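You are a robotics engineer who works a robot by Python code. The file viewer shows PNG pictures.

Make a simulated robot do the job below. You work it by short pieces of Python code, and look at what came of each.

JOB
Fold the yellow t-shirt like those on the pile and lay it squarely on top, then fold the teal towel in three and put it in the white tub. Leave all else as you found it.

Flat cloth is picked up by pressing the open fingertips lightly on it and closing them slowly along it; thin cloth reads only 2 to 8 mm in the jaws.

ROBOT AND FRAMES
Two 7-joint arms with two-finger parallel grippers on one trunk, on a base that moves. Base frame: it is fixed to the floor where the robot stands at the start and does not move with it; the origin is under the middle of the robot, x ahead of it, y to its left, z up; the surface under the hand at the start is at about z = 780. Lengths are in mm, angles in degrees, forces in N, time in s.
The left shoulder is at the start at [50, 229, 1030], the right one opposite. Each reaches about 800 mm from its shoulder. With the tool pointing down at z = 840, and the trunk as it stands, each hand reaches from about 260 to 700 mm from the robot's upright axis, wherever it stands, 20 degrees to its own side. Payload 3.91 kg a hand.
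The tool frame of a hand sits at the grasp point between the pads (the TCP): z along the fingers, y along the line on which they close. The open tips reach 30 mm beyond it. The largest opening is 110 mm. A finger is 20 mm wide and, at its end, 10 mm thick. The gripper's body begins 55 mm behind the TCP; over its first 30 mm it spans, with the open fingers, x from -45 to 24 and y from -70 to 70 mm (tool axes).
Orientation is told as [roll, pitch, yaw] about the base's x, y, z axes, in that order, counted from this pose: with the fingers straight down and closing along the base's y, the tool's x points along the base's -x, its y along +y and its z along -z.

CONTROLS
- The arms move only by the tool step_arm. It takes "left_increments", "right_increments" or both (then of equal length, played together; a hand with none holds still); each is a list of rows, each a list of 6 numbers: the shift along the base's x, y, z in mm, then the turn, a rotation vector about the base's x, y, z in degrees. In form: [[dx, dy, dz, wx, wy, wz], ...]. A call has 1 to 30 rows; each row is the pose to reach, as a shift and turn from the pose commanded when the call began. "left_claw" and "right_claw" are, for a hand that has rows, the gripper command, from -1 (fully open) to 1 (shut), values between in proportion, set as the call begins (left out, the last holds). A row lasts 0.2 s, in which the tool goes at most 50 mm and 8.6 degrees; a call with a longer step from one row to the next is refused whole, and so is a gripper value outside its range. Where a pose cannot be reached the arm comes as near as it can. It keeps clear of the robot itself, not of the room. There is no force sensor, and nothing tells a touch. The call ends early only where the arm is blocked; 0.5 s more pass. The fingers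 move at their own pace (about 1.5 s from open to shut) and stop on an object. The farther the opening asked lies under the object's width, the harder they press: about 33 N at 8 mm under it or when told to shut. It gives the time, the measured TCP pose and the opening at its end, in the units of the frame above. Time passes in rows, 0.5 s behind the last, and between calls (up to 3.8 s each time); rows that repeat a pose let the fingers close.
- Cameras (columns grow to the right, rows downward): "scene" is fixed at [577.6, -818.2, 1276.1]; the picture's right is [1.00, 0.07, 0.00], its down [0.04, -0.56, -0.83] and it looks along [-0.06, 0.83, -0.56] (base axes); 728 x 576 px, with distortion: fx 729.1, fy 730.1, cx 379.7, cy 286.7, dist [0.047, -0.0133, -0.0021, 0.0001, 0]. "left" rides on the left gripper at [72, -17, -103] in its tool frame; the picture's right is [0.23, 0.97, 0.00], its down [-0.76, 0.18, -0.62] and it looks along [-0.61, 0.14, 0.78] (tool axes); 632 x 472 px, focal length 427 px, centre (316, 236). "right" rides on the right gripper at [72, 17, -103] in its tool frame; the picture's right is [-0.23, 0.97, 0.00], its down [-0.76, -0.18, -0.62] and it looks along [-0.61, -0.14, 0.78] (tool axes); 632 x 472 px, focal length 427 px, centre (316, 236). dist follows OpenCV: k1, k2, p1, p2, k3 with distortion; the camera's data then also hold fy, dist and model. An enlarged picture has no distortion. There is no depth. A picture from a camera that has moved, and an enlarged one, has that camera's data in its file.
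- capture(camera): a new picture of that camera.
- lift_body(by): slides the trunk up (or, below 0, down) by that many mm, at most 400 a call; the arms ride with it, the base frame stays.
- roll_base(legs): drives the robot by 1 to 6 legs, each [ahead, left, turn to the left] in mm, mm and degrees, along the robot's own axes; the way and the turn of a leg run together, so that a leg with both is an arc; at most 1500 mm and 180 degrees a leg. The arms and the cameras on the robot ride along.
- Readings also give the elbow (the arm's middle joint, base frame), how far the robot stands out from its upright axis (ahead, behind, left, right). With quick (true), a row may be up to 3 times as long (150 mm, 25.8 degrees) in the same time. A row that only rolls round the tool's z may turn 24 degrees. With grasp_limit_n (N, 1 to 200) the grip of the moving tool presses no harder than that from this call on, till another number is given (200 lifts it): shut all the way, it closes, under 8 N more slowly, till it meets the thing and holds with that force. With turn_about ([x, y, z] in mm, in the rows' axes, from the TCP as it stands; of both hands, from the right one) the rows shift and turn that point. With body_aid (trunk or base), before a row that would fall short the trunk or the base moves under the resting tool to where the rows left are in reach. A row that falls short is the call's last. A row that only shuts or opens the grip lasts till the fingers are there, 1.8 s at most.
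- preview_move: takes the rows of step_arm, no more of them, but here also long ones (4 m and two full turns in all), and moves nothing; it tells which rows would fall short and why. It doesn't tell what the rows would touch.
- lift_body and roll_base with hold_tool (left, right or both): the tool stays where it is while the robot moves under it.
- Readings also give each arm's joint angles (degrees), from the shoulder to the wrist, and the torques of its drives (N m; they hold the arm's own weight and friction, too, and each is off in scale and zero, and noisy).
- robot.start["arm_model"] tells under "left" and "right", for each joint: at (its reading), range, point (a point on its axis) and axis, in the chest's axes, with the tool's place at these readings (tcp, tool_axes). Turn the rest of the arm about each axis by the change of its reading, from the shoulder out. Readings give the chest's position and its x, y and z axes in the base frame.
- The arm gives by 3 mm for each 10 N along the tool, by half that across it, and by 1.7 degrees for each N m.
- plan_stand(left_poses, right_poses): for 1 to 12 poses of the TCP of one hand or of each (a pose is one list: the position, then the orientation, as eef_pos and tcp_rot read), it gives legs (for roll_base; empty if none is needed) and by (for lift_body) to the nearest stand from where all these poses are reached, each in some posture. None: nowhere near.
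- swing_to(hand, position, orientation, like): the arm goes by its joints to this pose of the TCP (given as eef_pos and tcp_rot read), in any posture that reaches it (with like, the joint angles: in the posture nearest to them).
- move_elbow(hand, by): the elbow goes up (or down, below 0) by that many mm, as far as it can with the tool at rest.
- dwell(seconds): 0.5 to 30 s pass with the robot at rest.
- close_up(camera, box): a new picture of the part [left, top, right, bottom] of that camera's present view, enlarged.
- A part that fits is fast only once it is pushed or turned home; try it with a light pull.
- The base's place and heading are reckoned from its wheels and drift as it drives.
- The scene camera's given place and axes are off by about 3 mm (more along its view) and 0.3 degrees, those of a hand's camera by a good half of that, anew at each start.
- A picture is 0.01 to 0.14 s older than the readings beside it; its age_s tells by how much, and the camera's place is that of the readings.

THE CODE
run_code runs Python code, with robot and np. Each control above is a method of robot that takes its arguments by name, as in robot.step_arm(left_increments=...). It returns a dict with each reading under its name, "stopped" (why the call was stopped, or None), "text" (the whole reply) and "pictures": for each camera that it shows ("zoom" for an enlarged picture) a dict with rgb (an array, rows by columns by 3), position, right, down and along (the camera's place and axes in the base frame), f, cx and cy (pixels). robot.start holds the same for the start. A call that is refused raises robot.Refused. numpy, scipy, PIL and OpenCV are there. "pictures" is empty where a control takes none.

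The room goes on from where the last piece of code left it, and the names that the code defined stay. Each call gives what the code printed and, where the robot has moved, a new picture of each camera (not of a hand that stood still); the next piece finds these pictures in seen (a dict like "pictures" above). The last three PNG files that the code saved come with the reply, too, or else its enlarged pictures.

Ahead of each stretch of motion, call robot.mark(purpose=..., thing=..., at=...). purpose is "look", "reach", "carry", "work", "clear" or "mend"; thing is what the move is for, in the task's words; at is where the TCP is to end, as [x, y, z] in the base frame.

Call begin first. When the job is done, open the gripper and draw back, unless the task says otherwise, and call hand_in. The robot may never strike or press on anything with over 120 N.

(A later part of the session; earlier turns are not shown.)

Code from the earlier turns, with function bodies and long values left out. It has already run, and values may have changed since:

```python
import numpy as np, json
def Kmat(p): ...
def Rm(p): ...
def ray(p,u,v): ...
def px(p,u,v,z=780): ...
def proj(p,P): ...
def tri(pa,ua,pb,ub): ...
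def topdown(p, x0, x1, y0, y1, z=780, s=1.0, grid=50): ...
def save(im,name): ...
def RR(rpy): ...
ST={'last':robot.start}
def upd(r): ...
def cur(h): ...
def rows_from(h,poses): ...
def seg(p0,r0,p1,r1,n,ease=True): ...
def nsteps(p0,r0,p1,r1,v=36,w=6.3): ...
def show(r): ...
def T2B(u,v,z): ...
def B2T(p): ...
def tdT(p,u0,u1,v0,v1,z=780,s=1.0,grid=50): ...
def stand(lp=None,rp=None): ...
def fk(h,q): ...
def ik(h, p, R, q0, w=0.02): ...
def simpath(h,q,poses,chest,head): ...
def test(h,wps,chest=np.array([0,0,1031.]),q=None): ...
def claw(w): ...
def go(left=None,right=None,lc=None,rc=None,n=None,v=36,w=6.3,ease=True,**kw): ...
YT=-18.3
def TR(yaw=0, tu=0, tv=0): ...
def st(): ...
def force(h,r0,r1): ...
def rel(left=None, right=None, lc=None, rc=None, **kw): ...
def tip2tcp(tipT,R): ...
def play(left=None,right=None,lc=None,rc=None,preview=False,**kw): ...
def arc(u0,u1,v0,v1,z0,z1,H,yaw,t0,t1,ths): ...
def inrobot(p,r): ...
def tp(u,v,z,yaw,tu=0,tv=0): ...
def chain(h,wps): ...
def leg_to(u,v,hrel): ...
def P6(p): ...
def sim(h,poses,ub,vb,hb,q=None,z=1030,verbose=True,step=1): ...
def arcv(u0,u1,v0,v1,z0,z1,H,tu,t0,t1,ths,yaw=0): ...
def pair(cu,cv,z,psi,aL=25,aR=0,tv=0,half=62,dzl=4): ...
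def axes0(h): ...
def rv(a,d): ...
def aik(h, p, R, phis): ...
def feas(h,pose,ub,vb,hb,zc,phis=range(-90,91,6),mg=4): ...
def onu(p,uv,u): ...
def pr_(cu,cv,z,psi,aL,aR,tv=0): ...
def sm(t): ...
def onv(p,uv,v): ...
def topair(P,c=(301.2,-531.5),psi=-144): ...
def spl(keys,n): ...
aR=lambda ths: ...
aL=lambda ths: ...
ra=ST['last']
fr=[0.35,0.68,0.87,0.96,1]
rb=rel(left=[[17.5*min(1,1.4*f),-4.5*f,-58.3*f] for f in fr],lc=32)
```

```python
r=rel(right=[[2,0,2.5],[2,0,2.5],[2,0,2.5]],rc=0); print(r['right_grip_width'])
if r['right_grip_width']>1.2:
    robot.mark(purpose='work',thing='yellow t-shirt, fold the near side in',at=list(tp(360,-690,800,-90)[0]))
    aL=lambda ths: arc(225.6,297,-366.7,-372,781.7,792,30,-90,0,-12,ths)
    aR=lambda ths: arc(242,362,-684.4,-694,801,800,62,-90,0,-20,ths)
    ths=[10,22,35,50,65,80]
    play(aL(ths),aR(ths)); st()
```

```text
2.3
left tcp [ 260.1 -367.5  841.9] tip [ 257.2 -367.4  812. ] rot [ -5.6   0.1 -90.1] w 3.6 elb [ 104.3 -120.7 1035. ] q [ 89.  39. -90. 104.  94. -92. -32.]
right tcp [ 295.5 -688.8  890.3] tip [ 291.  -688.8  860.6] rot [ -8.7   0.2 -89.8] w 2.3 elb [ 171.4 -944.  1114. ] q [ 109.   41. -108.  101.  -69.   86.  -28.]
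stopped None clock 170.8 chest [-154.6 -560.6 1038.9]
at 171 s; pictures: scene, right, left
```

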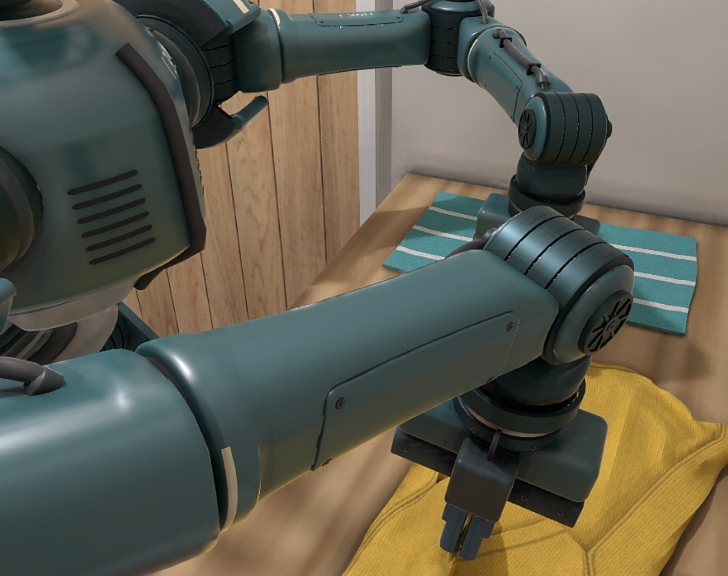

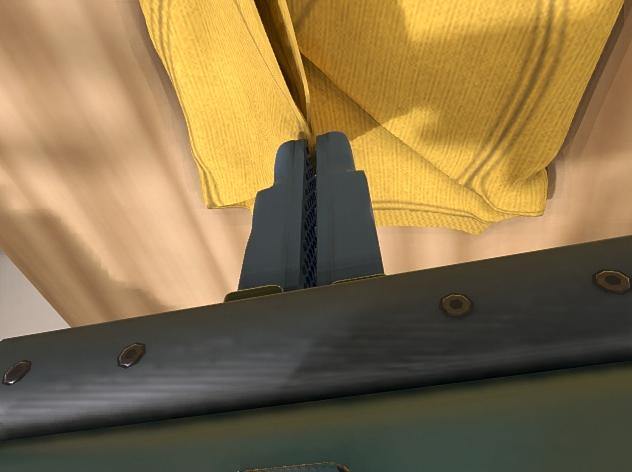

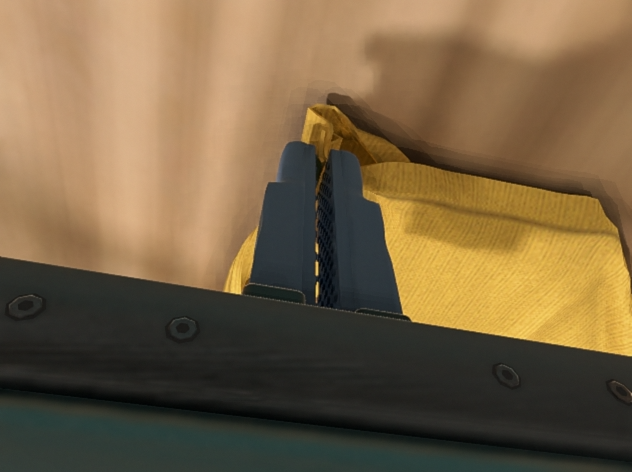

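```python
R27=seen['right']
print('far collar tip',B2T(px(R27,479,233,z=784)),'far shoulder',B2T(px(R27,545,215,z=787)),'near',B2T(px(R27,205,208,z=790)),'far fold',B2T(px(R27,620,5,z=787)))
ths=[95,110,125,140,155,168,180]
play(aL(ths),aR(ths)); st()
```

```text
far collar tip [ 355.8 -788.8  784. ] far shoulder [ 389.5 -777.1  787. ] near [ 195.3 -746.5  790. ] far fold [ 407.3 -675.   787. ]
left tcp [ 301.9 -371.3  821. ] tip [ 295.8 -371.2  791.6] rot [-11.7   0.2 -89.9] w 3.6 elb [ 129.7 -158.5 1022. ] q [ 86.  31. -91.  86.  96. -95. -40.]
right tcp [ 370.1 -692.1  830.8] tip [ 360.  -692.3  802.6] rot [-19.8  -0.5 -90.1] w 2.1 elb [ 212.3 -879.8 1069.5] q [  97.   28. -110.   69.  -64.   92.  -47.]
stopped None clock 172.6 chest [-155.5 -560.9 1040.3]
at 173 s; pictures: scene, right, left
```

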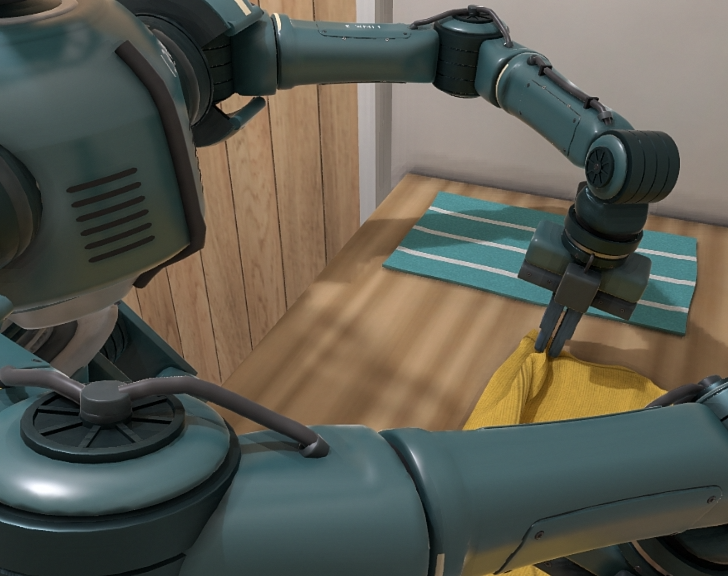

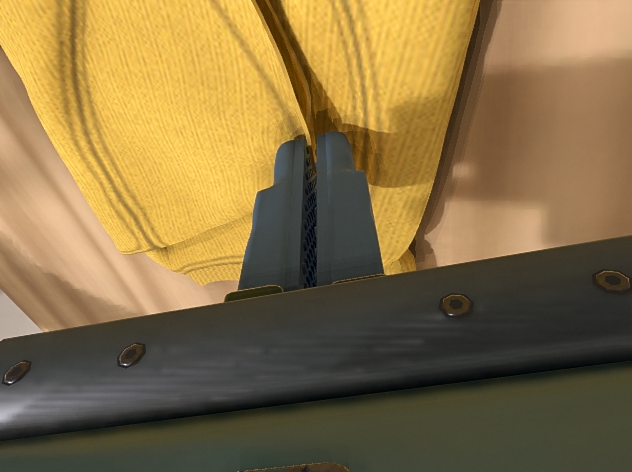

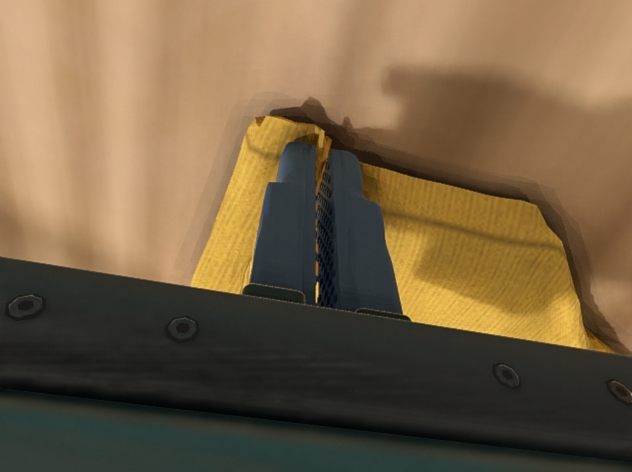

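```python
R28=seen['right'];L28=seen['left']
save(tdT(R28,160,460,-840,-620,s=3,z=787,grid=20),'td_r.png')
save(tdT(L28,200,500,-520,-320,s=3,z=786,grid=20),'td_l.png')
```

```text
at 173 s; pictures: td_r.png, td_l.png
```

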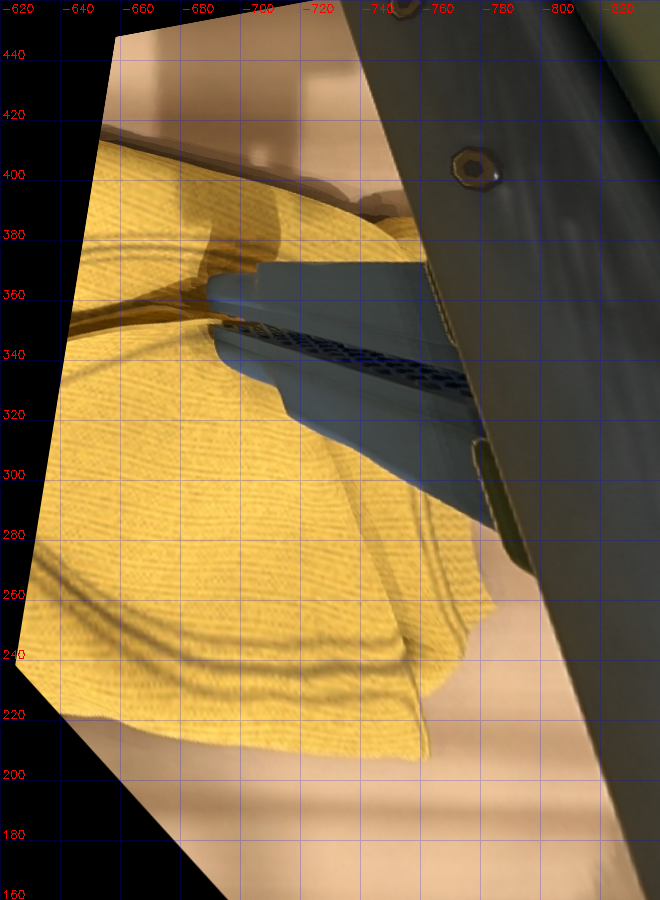

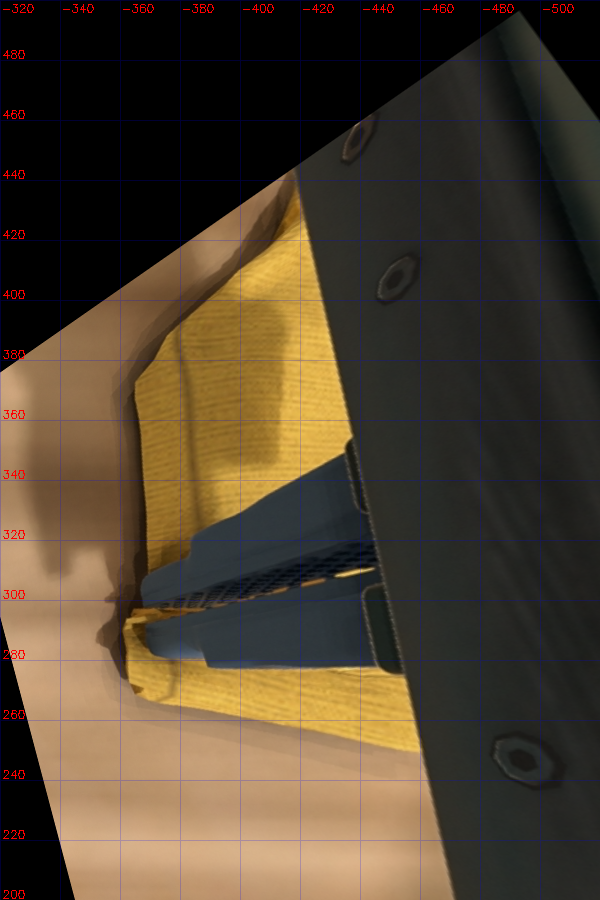

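```python
play(None,chain('right',[(tp(381,-695,799,-90,-22),2)]))
pl=chain('left',[(tp(300,-371,796,-90,-12),1),(tp(302,-372,806,-90,-12),1),(tp(296,-375,818,-90,-12),1),(tp(266,-380,816,-90,-12),1),(tp(250,-382,803,-90,-12),1),(tp(250,-383,795,-90,-12),1),(tp(256,-384,794.5,-90,-12),1),(tp(326,-392,794,-90,-12),5),(tp(336,-393,815,-90,-10),1),(tp(400,-410,865,-90,-3),3)])
pr=chain('right',[(tp(386,-695,804,-90,-22),1),(tp(391,-696,813,-90,-21),1),(tp(392,-696,830,-90,-19),1),(tp(350,-690,905,-90,-5),6),(tp(335,-690,915,-90,0),7)])
pr=pr[:len(pl)]
play(pl,pr,preview=True)
robot.mark(purpose='work',thing='yellow t-shirt, let go and smooth the near flap',at=list(pl[-5][0]))
play(pl,pr,lc=18,rc=24); st()
```

```text
every row is in reach
left tcp [ 400.6 -410.6  893. ] tip [ 398.7 -410.5  863.1] rot [ -3.6   0.1 -89.9] w 17.7 elb [ 168.8 -236.2 1060.4] q [ 94.  14. -88.  59.  94. -97. -51.]
right tcp [ 335.1 -688.7  943.9] tip [ 335.  -688.8  913.9] rot [ -0.1  -0.2 -90. ] w 24.3 elb [ 166.9 -938.5 1140.7] q [ 115.   39. -107.   96.  -71.   87.  -30.]
stopped None clock 177.3 chest [-155.4 -560.4 1038.6]
at 177 s; pictures: scene, right, left
```

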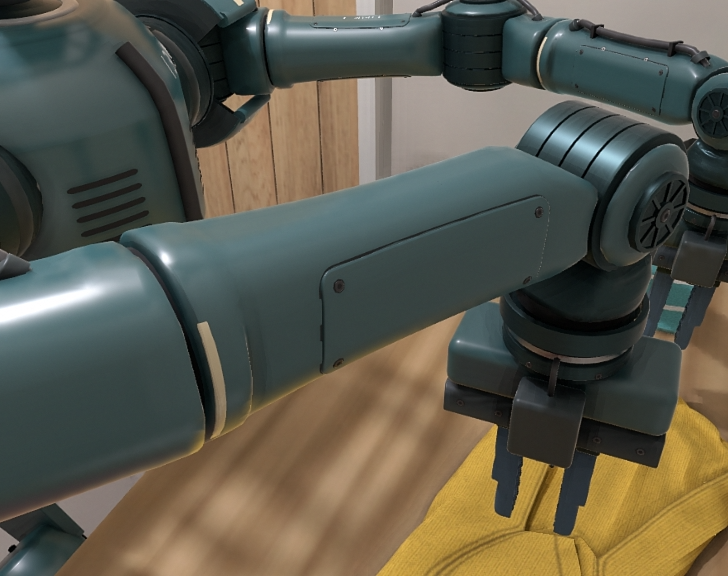

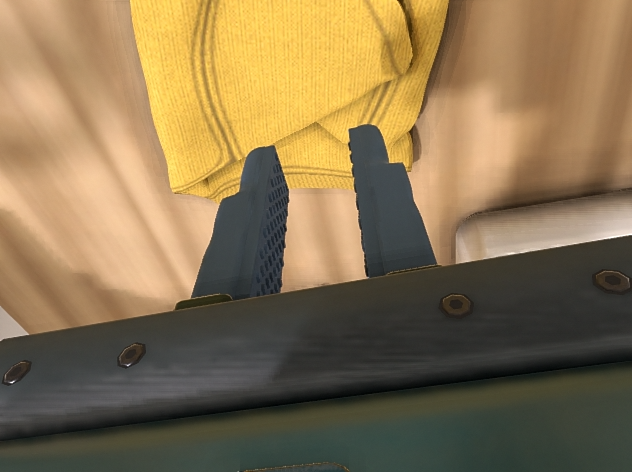

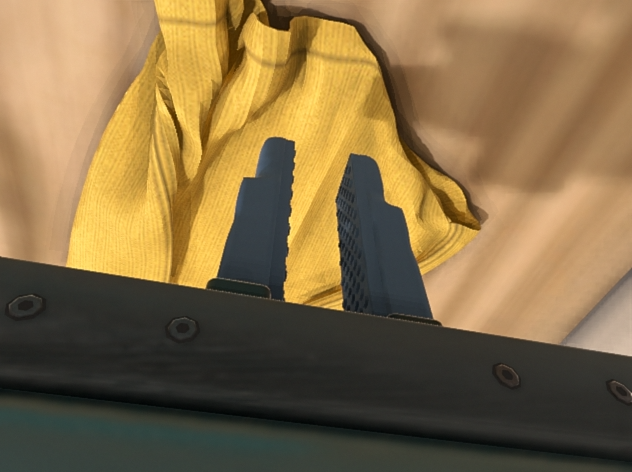

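```python
S29=seen['scene'];L29=seen['left'];R29=seen['right']
save(tdT(L29,220,540,-600,-320,s=3,z=788,grid=20),'td_l.png')
save(tdT(R29,160,460,-840,-620,s=3,z=788,grid=20),'td_r.png')
a=robot.close_up(camera='left',box=[60,0,420,290])['pictures']['zoom']; save(a['rgb'],'a.png')
```

```text
at 177 s; pictures: td_l.png, td_r.png, a.png
```

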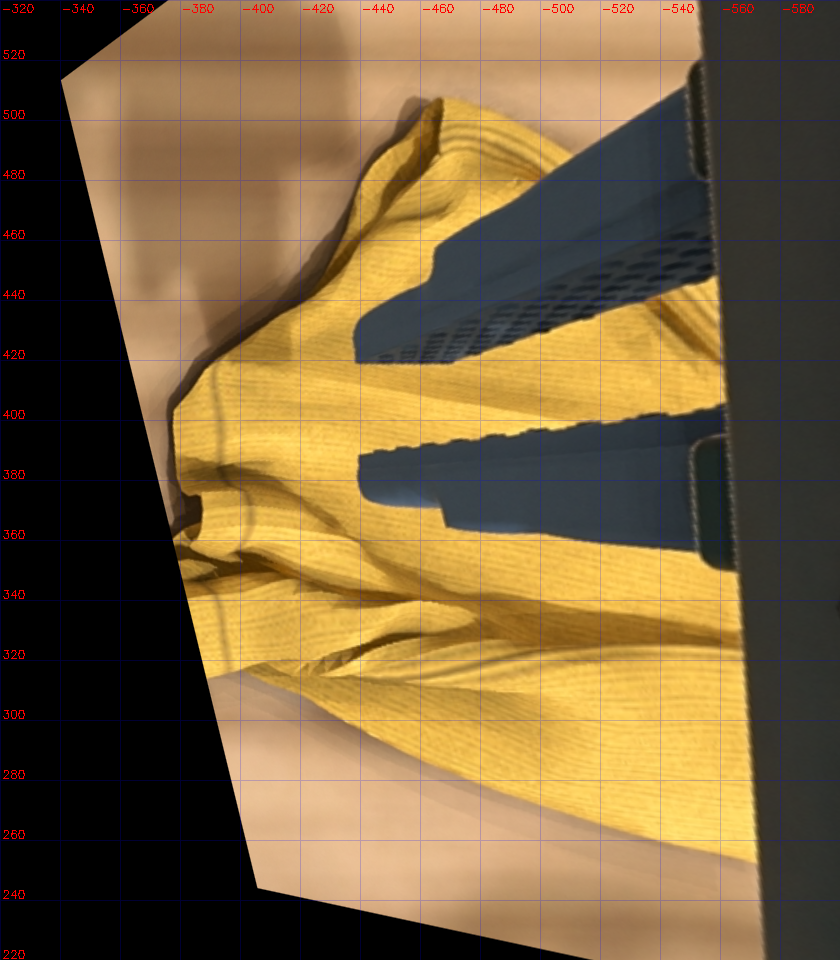

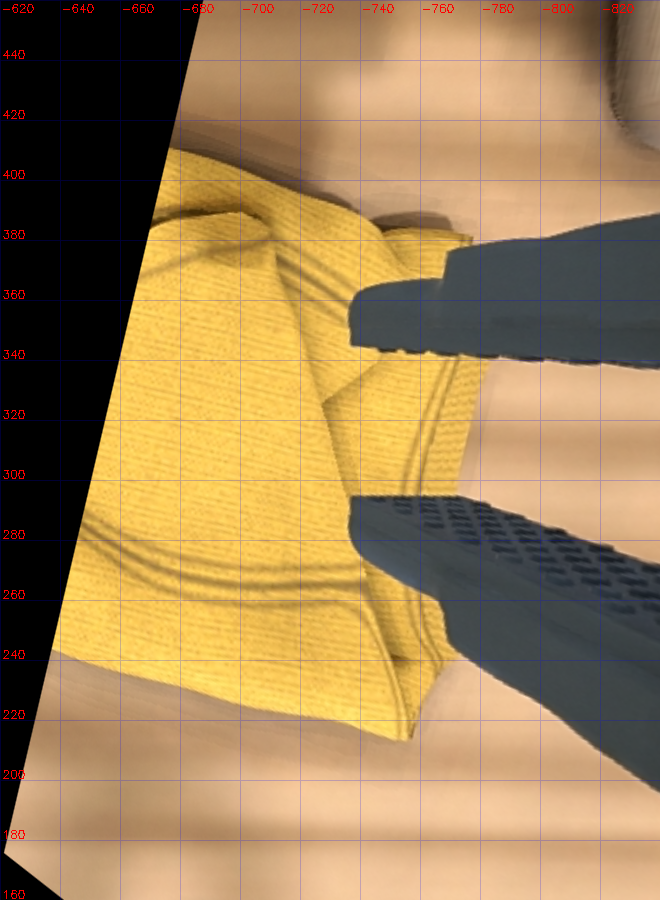

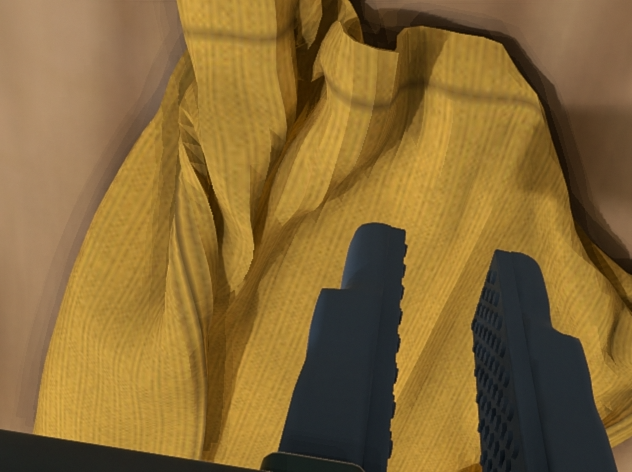

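```python
robot.mark(purpose='mend',thing='yellow t-shirt, draw the near hem corner out flat',at=list(tp(328,-392,795,-90)[0]))
pl=seg(*cur('left'),*tp(325,-378,852,-90),7); pr=seg(*cur('right'),*tp(250,-840,930,-110),7)
play(pl,pr,preview=True)
play(pl,pr,lc=40); st()
```

```text
every row is in reach
left tcp [ 325.4 -378.1  884.5] tip [ 325.5 -378.   854.5] rot [  0.2   0.2 -89.9] w 39.7 elb [ 127.3 -152.5 1056.3] q [ 93.  32. -88.  91.  92. -93. -37.]
right tcp [ 249.7 -839.5  962.6] tip [ 249.7 -839.4  932.6] rot [  -0.1    0.3 -110. ] w 24.3 elb [   47.1 -1057.4  1105.3] q [ 126.   71. -110.  116.  -73.   98.  -20.]
stopped None clock 179.2 chest [-154.8 -561.4 1040.4]
at 179 s; pictures: scene, right, left
```

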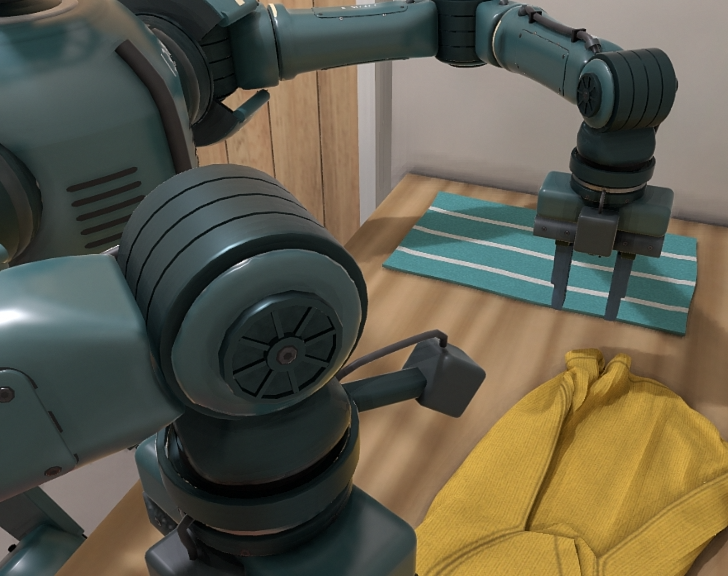

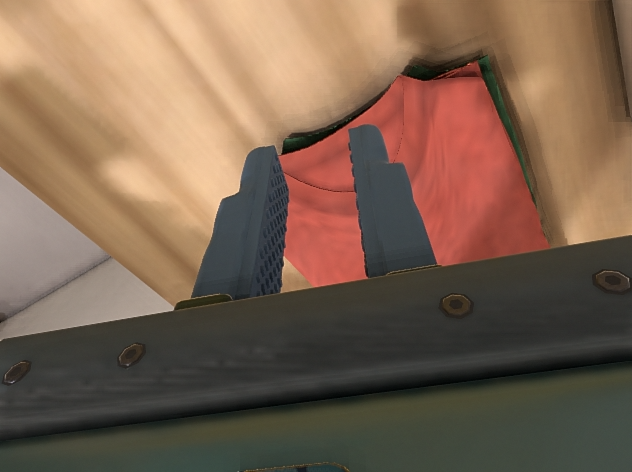

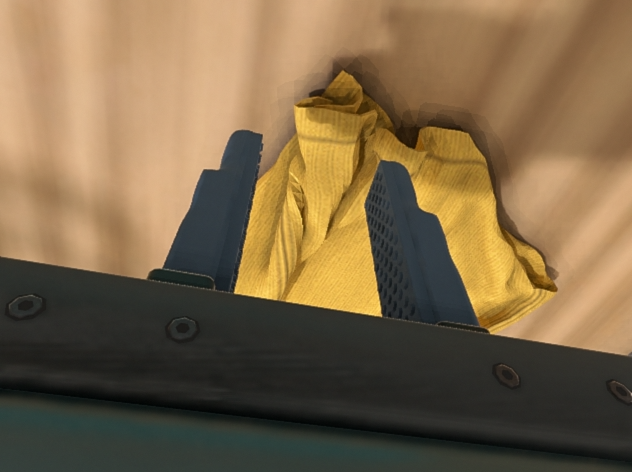

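```python
S30=seen['scene'];L30=seen['left'];R30=seen['right']
za=robot.close_up(camera='left',box=[220,55,460,235])['pictures']['zoom']
zs=robot.close_up(camera='scene',box=[520,330,670,450])['pictures']['zoom']
zt=robot.close_up(camera='scene',box=[400,330,728,576])['pictures']['zoom']
```

```text
at 179 s; pictures: 286_zoom.png, 287_zoom.png, 288_zoom.png
```

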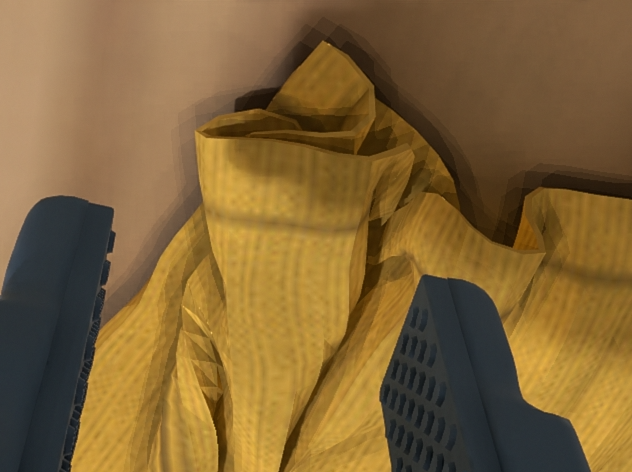

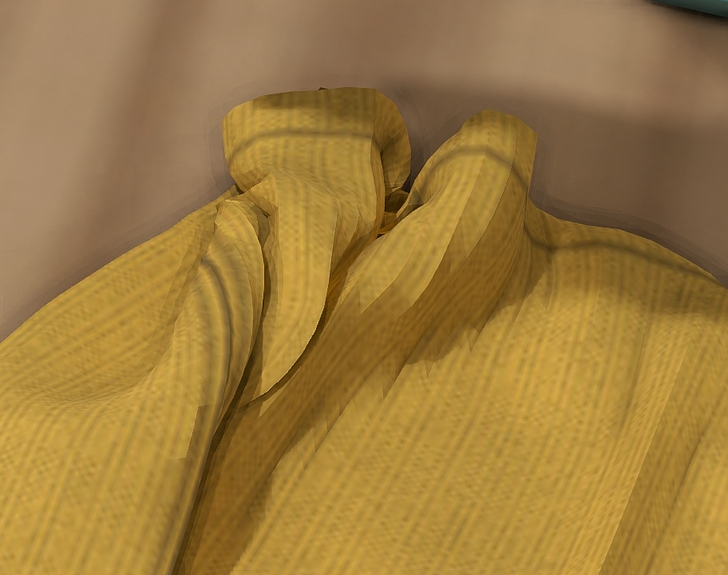

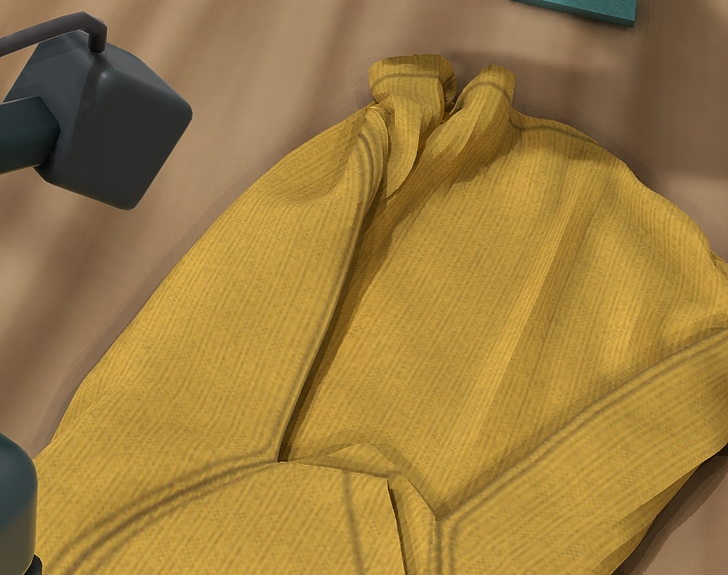

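```python
for a_,b_ in (((197,132),(226,112)),((370,157),(378,90)),((362,222),(378,140)),((430,195),(478,112)),((185,300),(228,205)),((545,252),(530,125))):
    P,e=tri(za,a_,zs,b_); print(a_,b_,B2T(P),round(e,1))
```

```text
(197, 132) (226, 112) [ 313.8 -380.2  798.8] 4.0
(370, 157) (378, 90) [ 342.7 -373.7  809.2] 3.2
(362, 222) (378, 140) [ 345.3 -386.6  806.2] 3.5
(430, 195) (478, 112) [ 358.8 -376.9  810.7] 5.7
(185, 300) (228, 205) [ 319.  -412.3  800.3] 2.2
(545, 252) (530, 125) [ 374.4 -380.8  815.4] 5.1
at 179 s; pictures: none, as the robot has not moved
```

```python
hb=ST['last']['robot x, y, heading'][2]-YT
for tg in (tp(178,-333,800,-90),tp(196,-362,835,-90),tp(195,-356,787,-90),tp(195,-356,787,-90,-12),tp(195,-356,787,-90,-10,12),tp(195,-356,787,-90,-20,15)):
    sim('left',[tp(398,-400,787,-90),tg],-155,-561,hb,z=1040,verbose=False)[1][-1]
    o=sim('left',[tp(398,-400,787,-90),tg],-155,-561,hb,z=1040,verbose=False)[1][-1]; print(B2T(tg[0]),B2T(o[3][3]),np.round(o[0]))
```

```text
[ 178. -333.  830.] [  38.9  -66.7 1031.7] [ 88.  55. -92. 127.  87. -88. -24.]
[ 196. -362.  865.] [  69.8  -89.3 1046.6] [ 92.  48. -89. 123.  92. -91. -21.]
[ 195. -356.  817.] [  64.8  -85.6 1025.3] [ 86.  49. -93. 123.  85. -87. -22.]
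[ 201.2 -356.   816.3] [  82.6 -101.1 1022.8] [ 86.  45. -92. 112.  96. -92. -28.]
[ 200.2 -362.2  815.9] [ 109.9 -129.4 1033.2] [ 89.  38. -97. 113.  92. -98. -20.]
[ 205.1 -363.6  814.2] [ 126.1 -150.9 1029.1] [  88.   33.  -98.  103.   98. -104.  -24.]
at 179 s; pictures: none, as the robot has not moved
```

```python
pl=chain('left',[(tp(392,-404,822,-90,-4,5),3),(tp(398,-406,796,-90,-6,7),1),(tp(394,-405,789.5,-90,-6,7),1),(tp(300,-384,789.5,-90,-7,9),6),(tp(182,-352,789.5,-90,-8,12),7),(tp(180,-352,810,-90,-8,12),1),(tp(215,-368,855,-90,-4,10),2)])
play(pl,None,preview=True)
play(pl,None,lc=0); st()
```

```text
every row is in reach
left tcp [ 215.  -374.5  885.9] tip [ 212.9 -369.5  856.4] rot [ -4.    9.6 -90.5] w 0.0 elb [ 109.5 -130.1 1065.1] q [  95.   37.  -90.  114.   96. -102.  -20.]
right tcp [ 249.5 -840.   963.2] tip [ 249.5 -839.9  933.2] rot [  -0.1    0.2 -109.9] w 24.3 elb [   47.9 -1058.6  1104. ] q [ 126.   71. -110.  116.  -73.   98.  -20.]
stopped None clock 183.8 chest [-154.9 -560.7 1039.5]
at 184 s; pictures: scene, left
```

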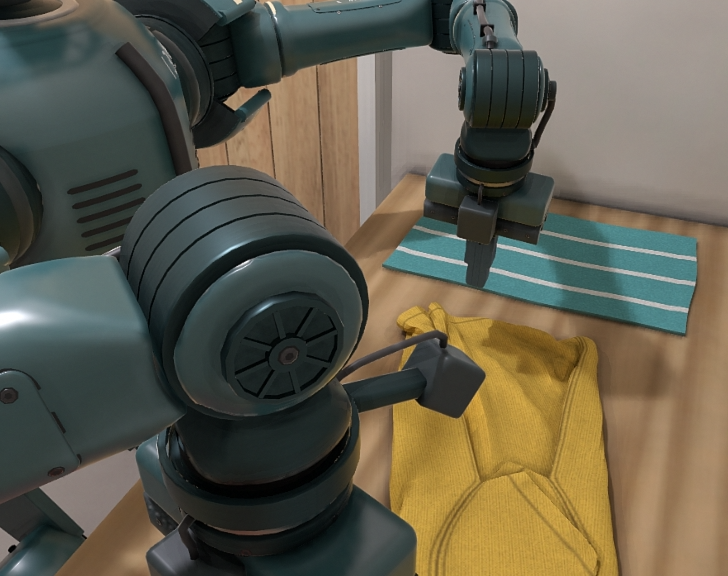

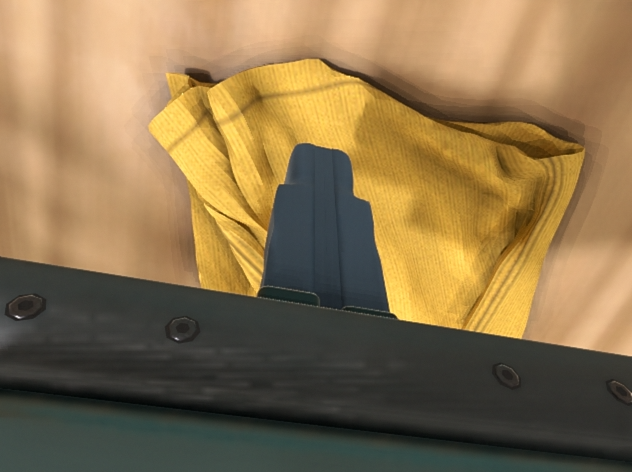

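```python
S31=seen['scene'];L31=seen['left']
save(tdT(S31,80,460,-720,-280,s=2.4,z=788,grid=20),'td_s.png')
za=robot.close_up(camera='left',box=[120,40,400,250])['pictures']['zoom']; save(za['rgb'],'za.png')
zs=robot.close_up(camera='scene',box=[380,285,630,480])['pictures']['zoom']; save(zs['rgb'],'zs.png')
```

```text
at 184 s; pictures: td_s.png, za.png, zs.png
```

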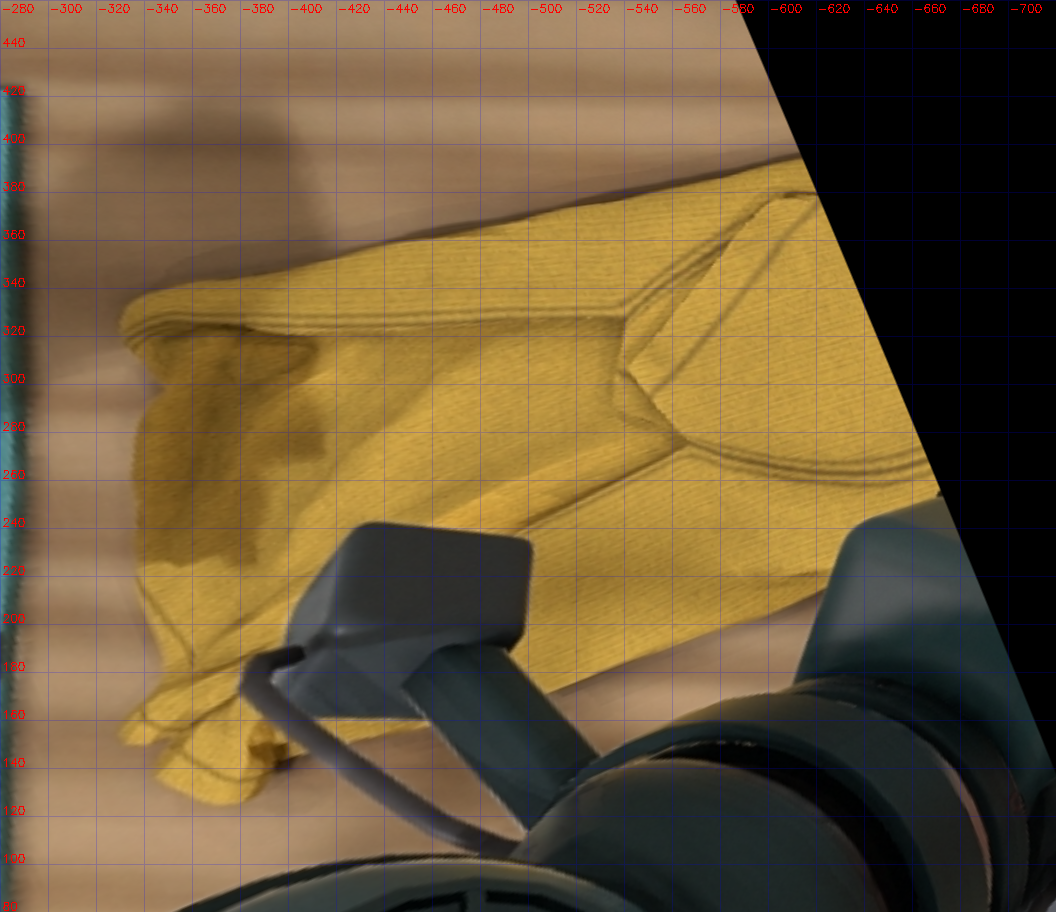

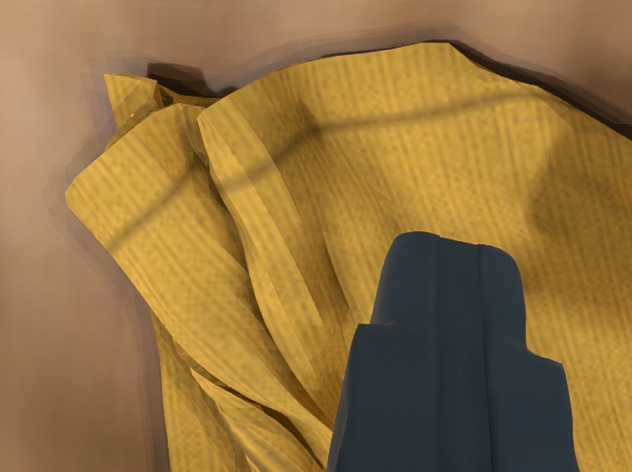

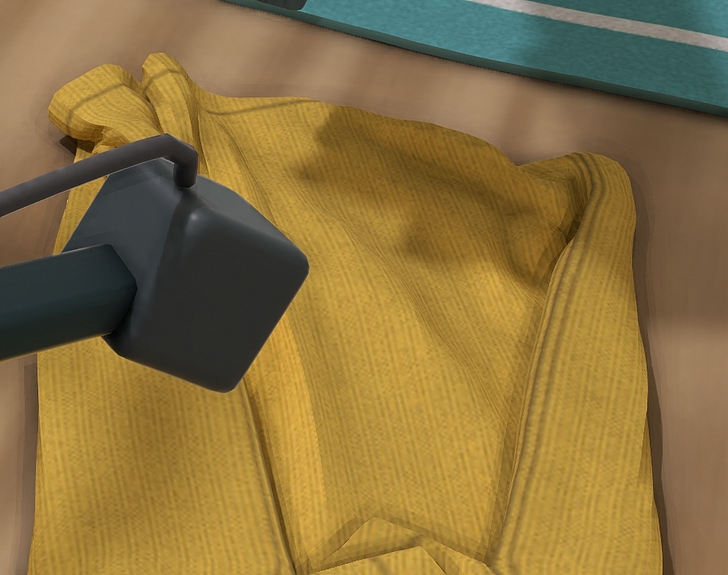

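```python
for a_,b_ in (((66,197),(50,112)),((185,103),(122,68)),((200,118),(147,58)),((108,247),(75,137))):
    P,e=tri(za,a_,zs,b_); print(a_,b_,B2T(P),round(e,1))
for a_,b_ in (((584,150),(618,163)),((545,160),(578,153)),((520,232),(572,240)),((445,124),(525,165))):
    P,e=tri(L31,a_,zs,b_); print(a_,b_,B2T(P),round(e,1))
zb=robot.close_up(camera='left',box=[420,100,620,280])
```

```text
(66, 197) (50, 112) [ 130.8 -389.8  793.2] 0.8
(185, 103) (122, 68) [ 152.9 -363.1  800.4] 7.0
(200, 118) (147, 58) [ 160.3 -363.1  808.2] 2.3
(108, 247) (75, 137) [ 142.4 -398.9  792.3] 3.2
(584, 150) (618, 163) [ 334.2 -349.6  801.1] 2.3
(545, 160) (578, 153) [ 318.7 -356.9  805.3] 1.7
(520, 232) (572, 240) [ 326.  -397.2  799.5] 1.7
(445, 124) (525, 165) [ 287.8 -352.4  785.3] 29.0
at 184 s; pictures: 294_zoom.png
```

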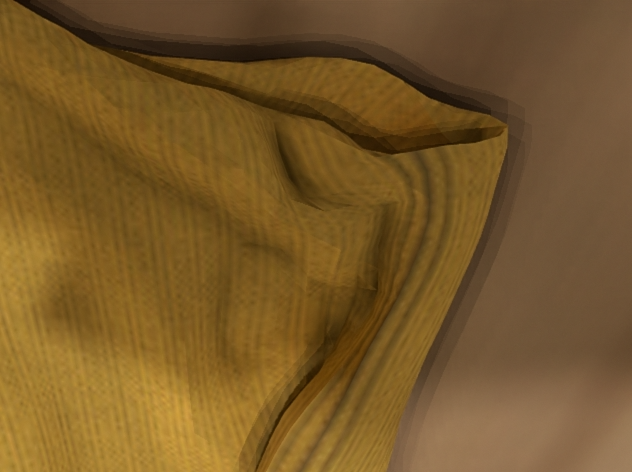

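```python
robot.mark(purpose='mend',thing='yellow t-shirt, take both hem corners and draw the hem taut',at=list(tp(138,-390,791,-56)[0]))
pl=chain('left',[(tp(326,-366,850,-90,-10),6),(tp(324,-366,835,-90,-10),10)])
pr=seg(*cur('right'),*tp(136,-391,838,-56,3,6),16)
play(pl,pr,preview=True)
o=sim('right',[pr[-1]],-155,-561,hb,z=1040)
```

```text
every row is in reach
right tcp [ 134.4 -394.1  867.8] q [ 108.   -7. -100.  100.  -80.   70.  -13.] err 0.0 0.0 elb [ 203. -695. 1129.] wr [ 125. -414. 1056.]
at 184 s; pictures: scene
```

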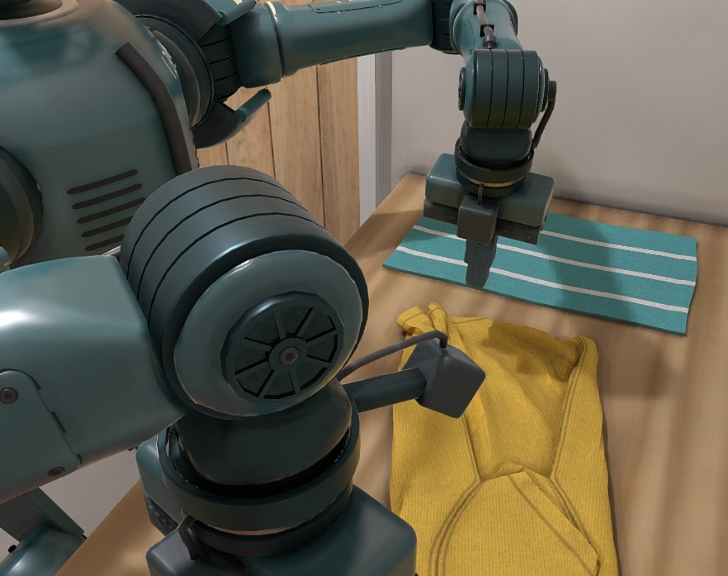

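```python
play(pl,pr,lc=40,rc=30); st()
```

```text
left tcp [ 332.3 -366.1  863.5] tip [ 326.9 -365.9  834. ] rot [-10.2   0.3 -90.2] w 40.1 elb [ 136.4 -168.7 1041.2] q [ 91.  28. -89.  79.  98. -99. -45.]
right tcp [ 135.5 -393.2  865.8] tip [ 137.3 -390.2  836. ] rot [  6.    2.9 -56.2] w 30.5 elb [ 201.7 -694.3 1130.1] q [ 108.   -8. -101.  100.  -79.   70.  -13.]
stopped None clock 188.1 chest [-155.  -560.7 1039.4]
at 188 s; pictures: scene, right, left
```

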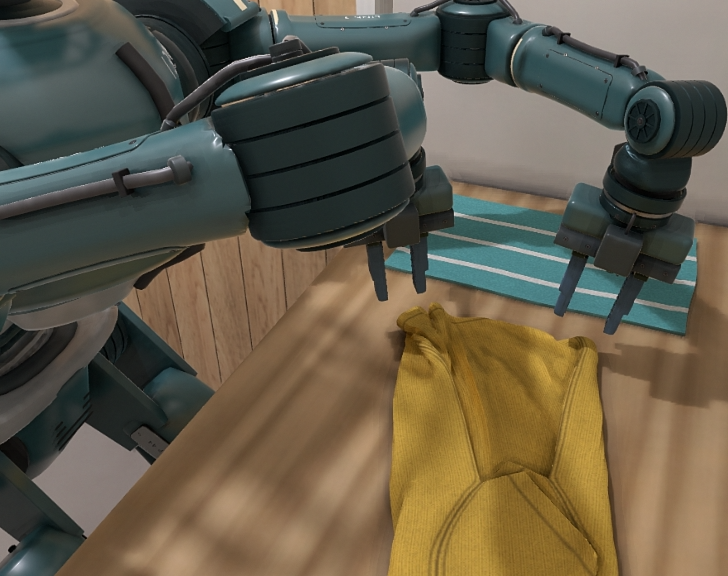

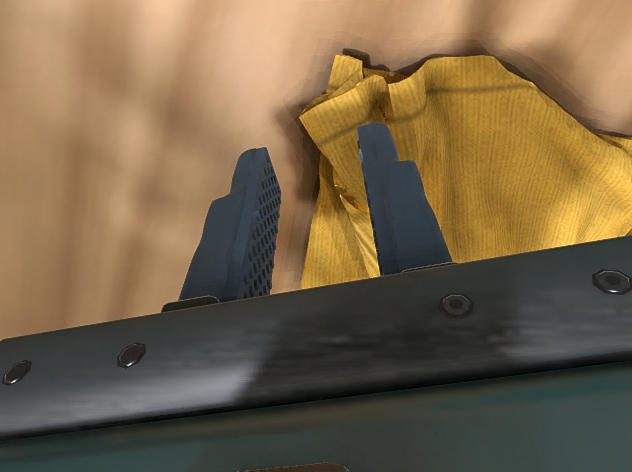

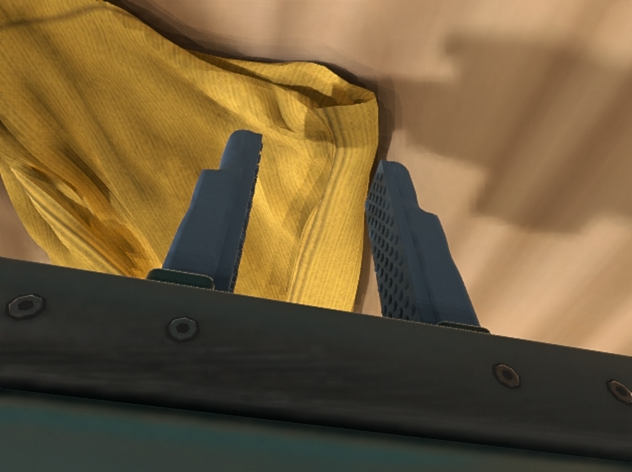

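```python
R32=seen['right']
zr=robot.close_up(camera='right',box=[260,35,460,185])['pictures']['zoom']
zs2=robot.close_up(camera='scene',box=[380,290,500,385])['pictures']['zoom']
```

```text
at 188 s; pictures: 299_zoom.png, 300_zoom.png
```

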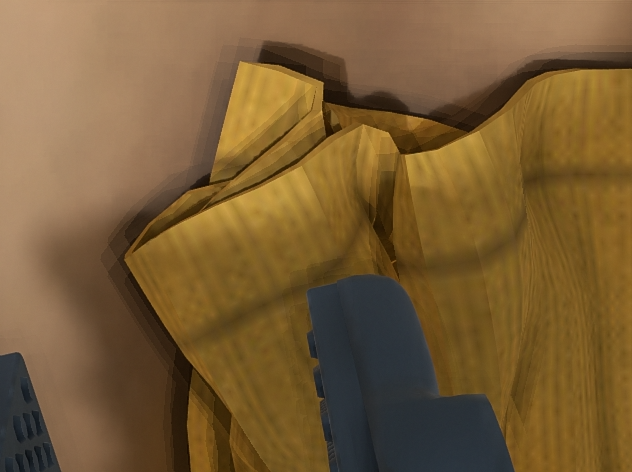

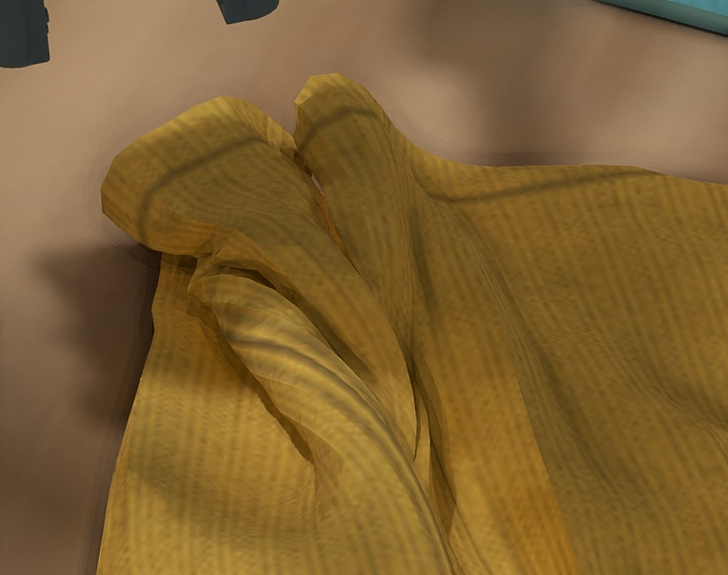

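```python
L32=seen['left']
g=B2T(px(zr,388,235,z=798)); o=B2T(px(zr,155,310,z=794)); print(g,o,B2T(px(zr,126,258,z=794)))
print('far',B2T(px(L32,376,95,z=801)),B2T(px(L32,325,130,z=804)),B2T(px(L32,372,170,z=794)),B2T(px(L32,310,210,z=798)))
```

```text
[ 163.8 -372.5  798. ] [ 138.7 -393.5  794. ] [ 132.5 -387.9  794. ]
far [ 341.7 -347.2  801. ] [ 326.1 -365.6  804. ] [ 350.6 -381.9  794. ] [ 328.5 -409.5  798. ]
at 188 s; pictures: none, as the robot has not moved
```

```python
ra=ST['last']
pl=chain('left',[(tp(334,-368,808,-90,-10),2),(tp(334,-368,790,-90,-10),3)])
pr=chain('right',[(tp(149,-383.5,812,-53,3,6),2),(tp(149.5,-383.5,791,-53,3,6),3)])
rb=play(pl,pr,lc=40,rc=38); st(); print(force('left',ra,rb),force('right',ra,rb))
zr=robot.close_up(camera='right',box=[220,60,460,240])
```

```text
left tcp [ 338.  -364.9  819.4] tip [ 332.8 -365.1  789.9] rot [-10.   -0.3 -89.6] w 40.1 elb [ 141.7 -173.5 1018.8] q [ 86.  28. -90.  77.  94. -94. -46.]
right tcp [ 147.7 -389.1  819. ] tip [ 149.1 -385.7  789.2] rot [  6.    3.5 -52.9] w 38.5 elb [ 206.1 -684.4 1099.6] q [ 103.   -9. -106.   96.  -84.   66.  -18.]
stopped None clock 189.5 chest [-154.8 -560.8 1039.4]
[-0.   0.6  1.8] [ 0.1 -1.   1.5]
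at 190 s; pictures: scene, right, left, 302_zoom.png
```

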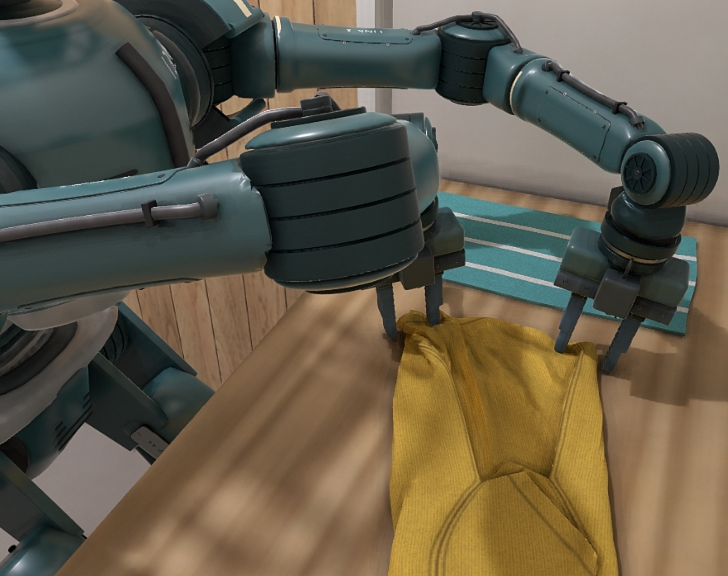

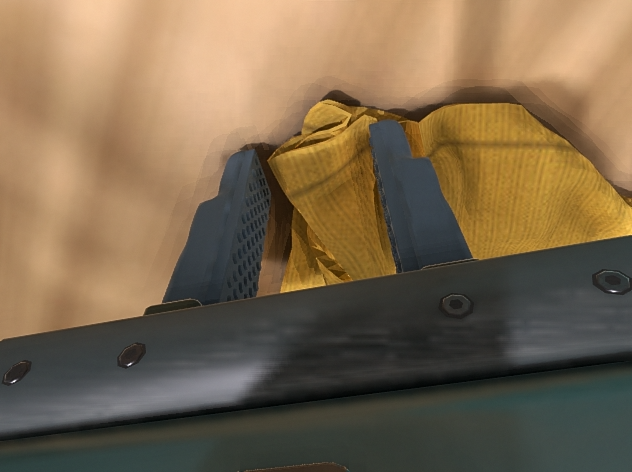

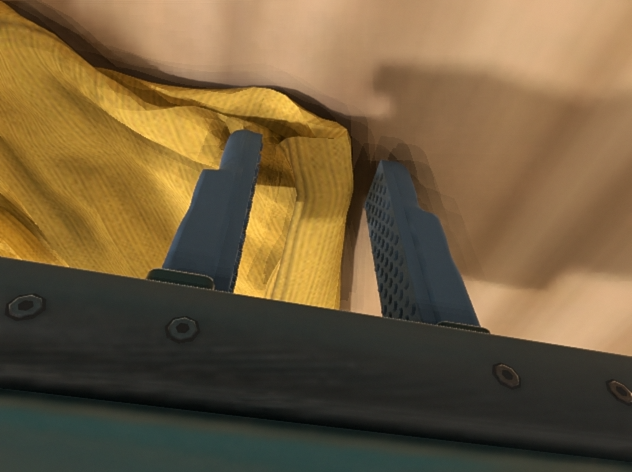

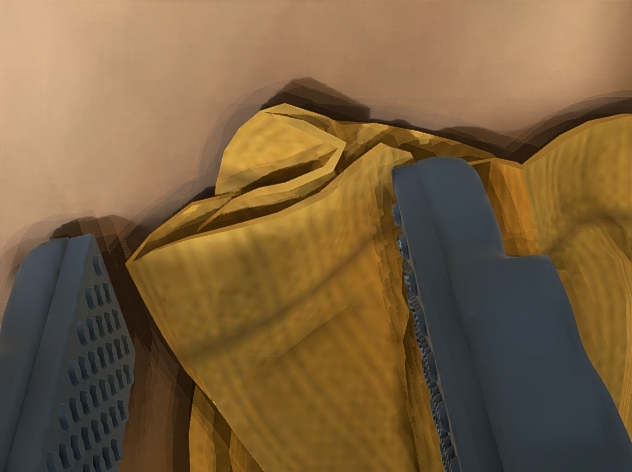

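```python
rel(left=[[1,0,-1]],right=[[0,0,2]],lc=22,rc=20)
r=rel(left=[[0,0,0],[0,0,0]],right=[[0,0,0],[0,0,0]],lc=0,rc=0); print(r['left_grip_width'],r['right_grip_width'])
if min(r['left_grip_width'],r['right_grip_width'])>1.2:
    pl=chain('left',[(tp(338,-368,815,-90,-10),2),(tp(410,-390,848,-90,-4),6)])
    pr=chain('right',[(tp(150,-386,816,-55,3,6),2),(tp(156,-372,850,-75,2,8),6)])
    play(pl,pr); st()
    zs=robot.close_up(camera='scene',box=[370,230,728,576])
```

```text
4.6 4.5
left tcp [ 413.7 -390.9  876.2] tip [ 411.7 -390.8  846.3] rot [ -3.7   0.1 -90.1] w 4.6 elb [ 167.8 -236.3 1049.5] q [ 92.  15. -88.  55.  92. -96. -55.]
right tcp [ 156.8 -376.7  882.2] tip [ 157.9 -372.6  852.5] rot [  4.1   7.  -74.5] w 4.5 elb [ 201.7 -690.1 1132.1] q [ 108.   -8. -100.   94.  -77.   70.   -0.]
stopped None clock 197.6 chest [-155.2 -560.6 1039. ]
at 198 s; pictures: scene, right, left, 307_zoom.png
```

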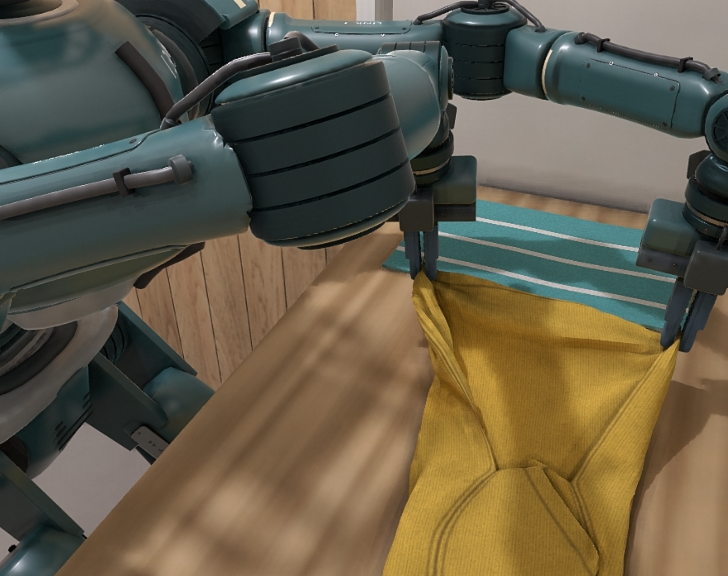

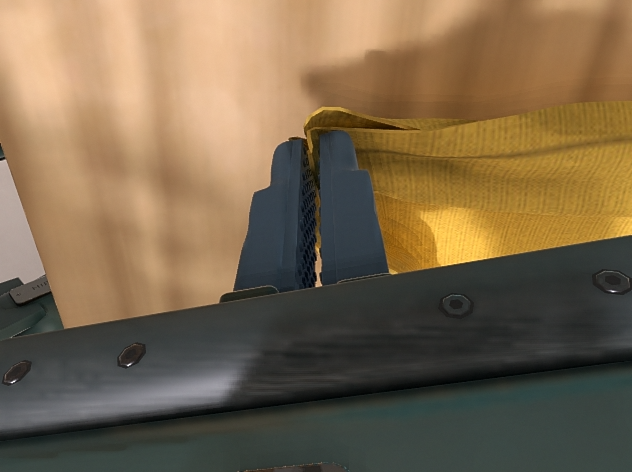

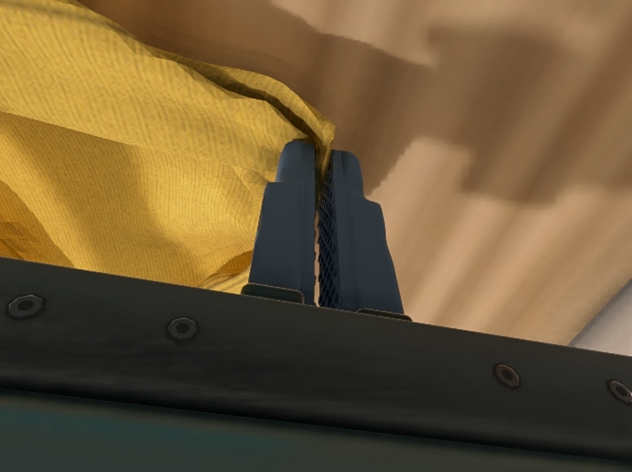

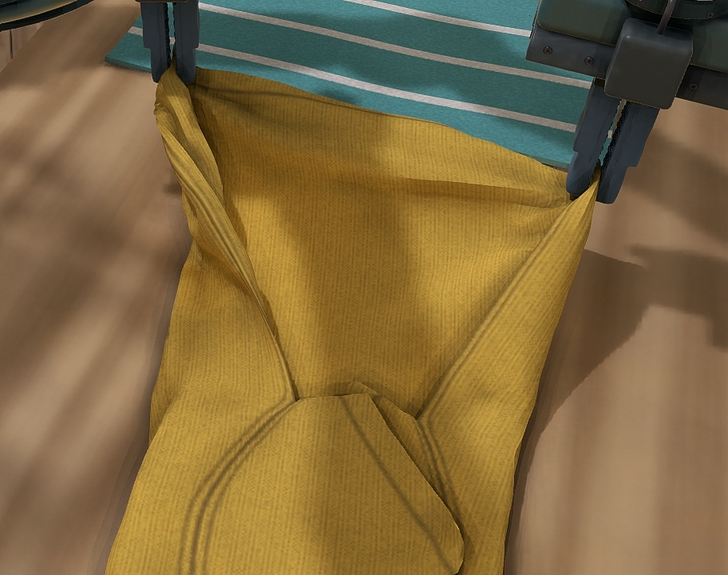

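```python
S33=seen['scene']
save(tdT(S33,120,460,-740,-400,s=2.6,z=789,grid=20),'td_s.png')
print('near armpit',B2T(px(S33,496,470,z=792)),'far armpit',B2T(px(S33,573,483,z=792)))
```

```text
near armpit [ 284.7 -553.   792. ] far armpit [ 348.2 -542.   792. ]
at 198 s; pictures: td_s.png
```

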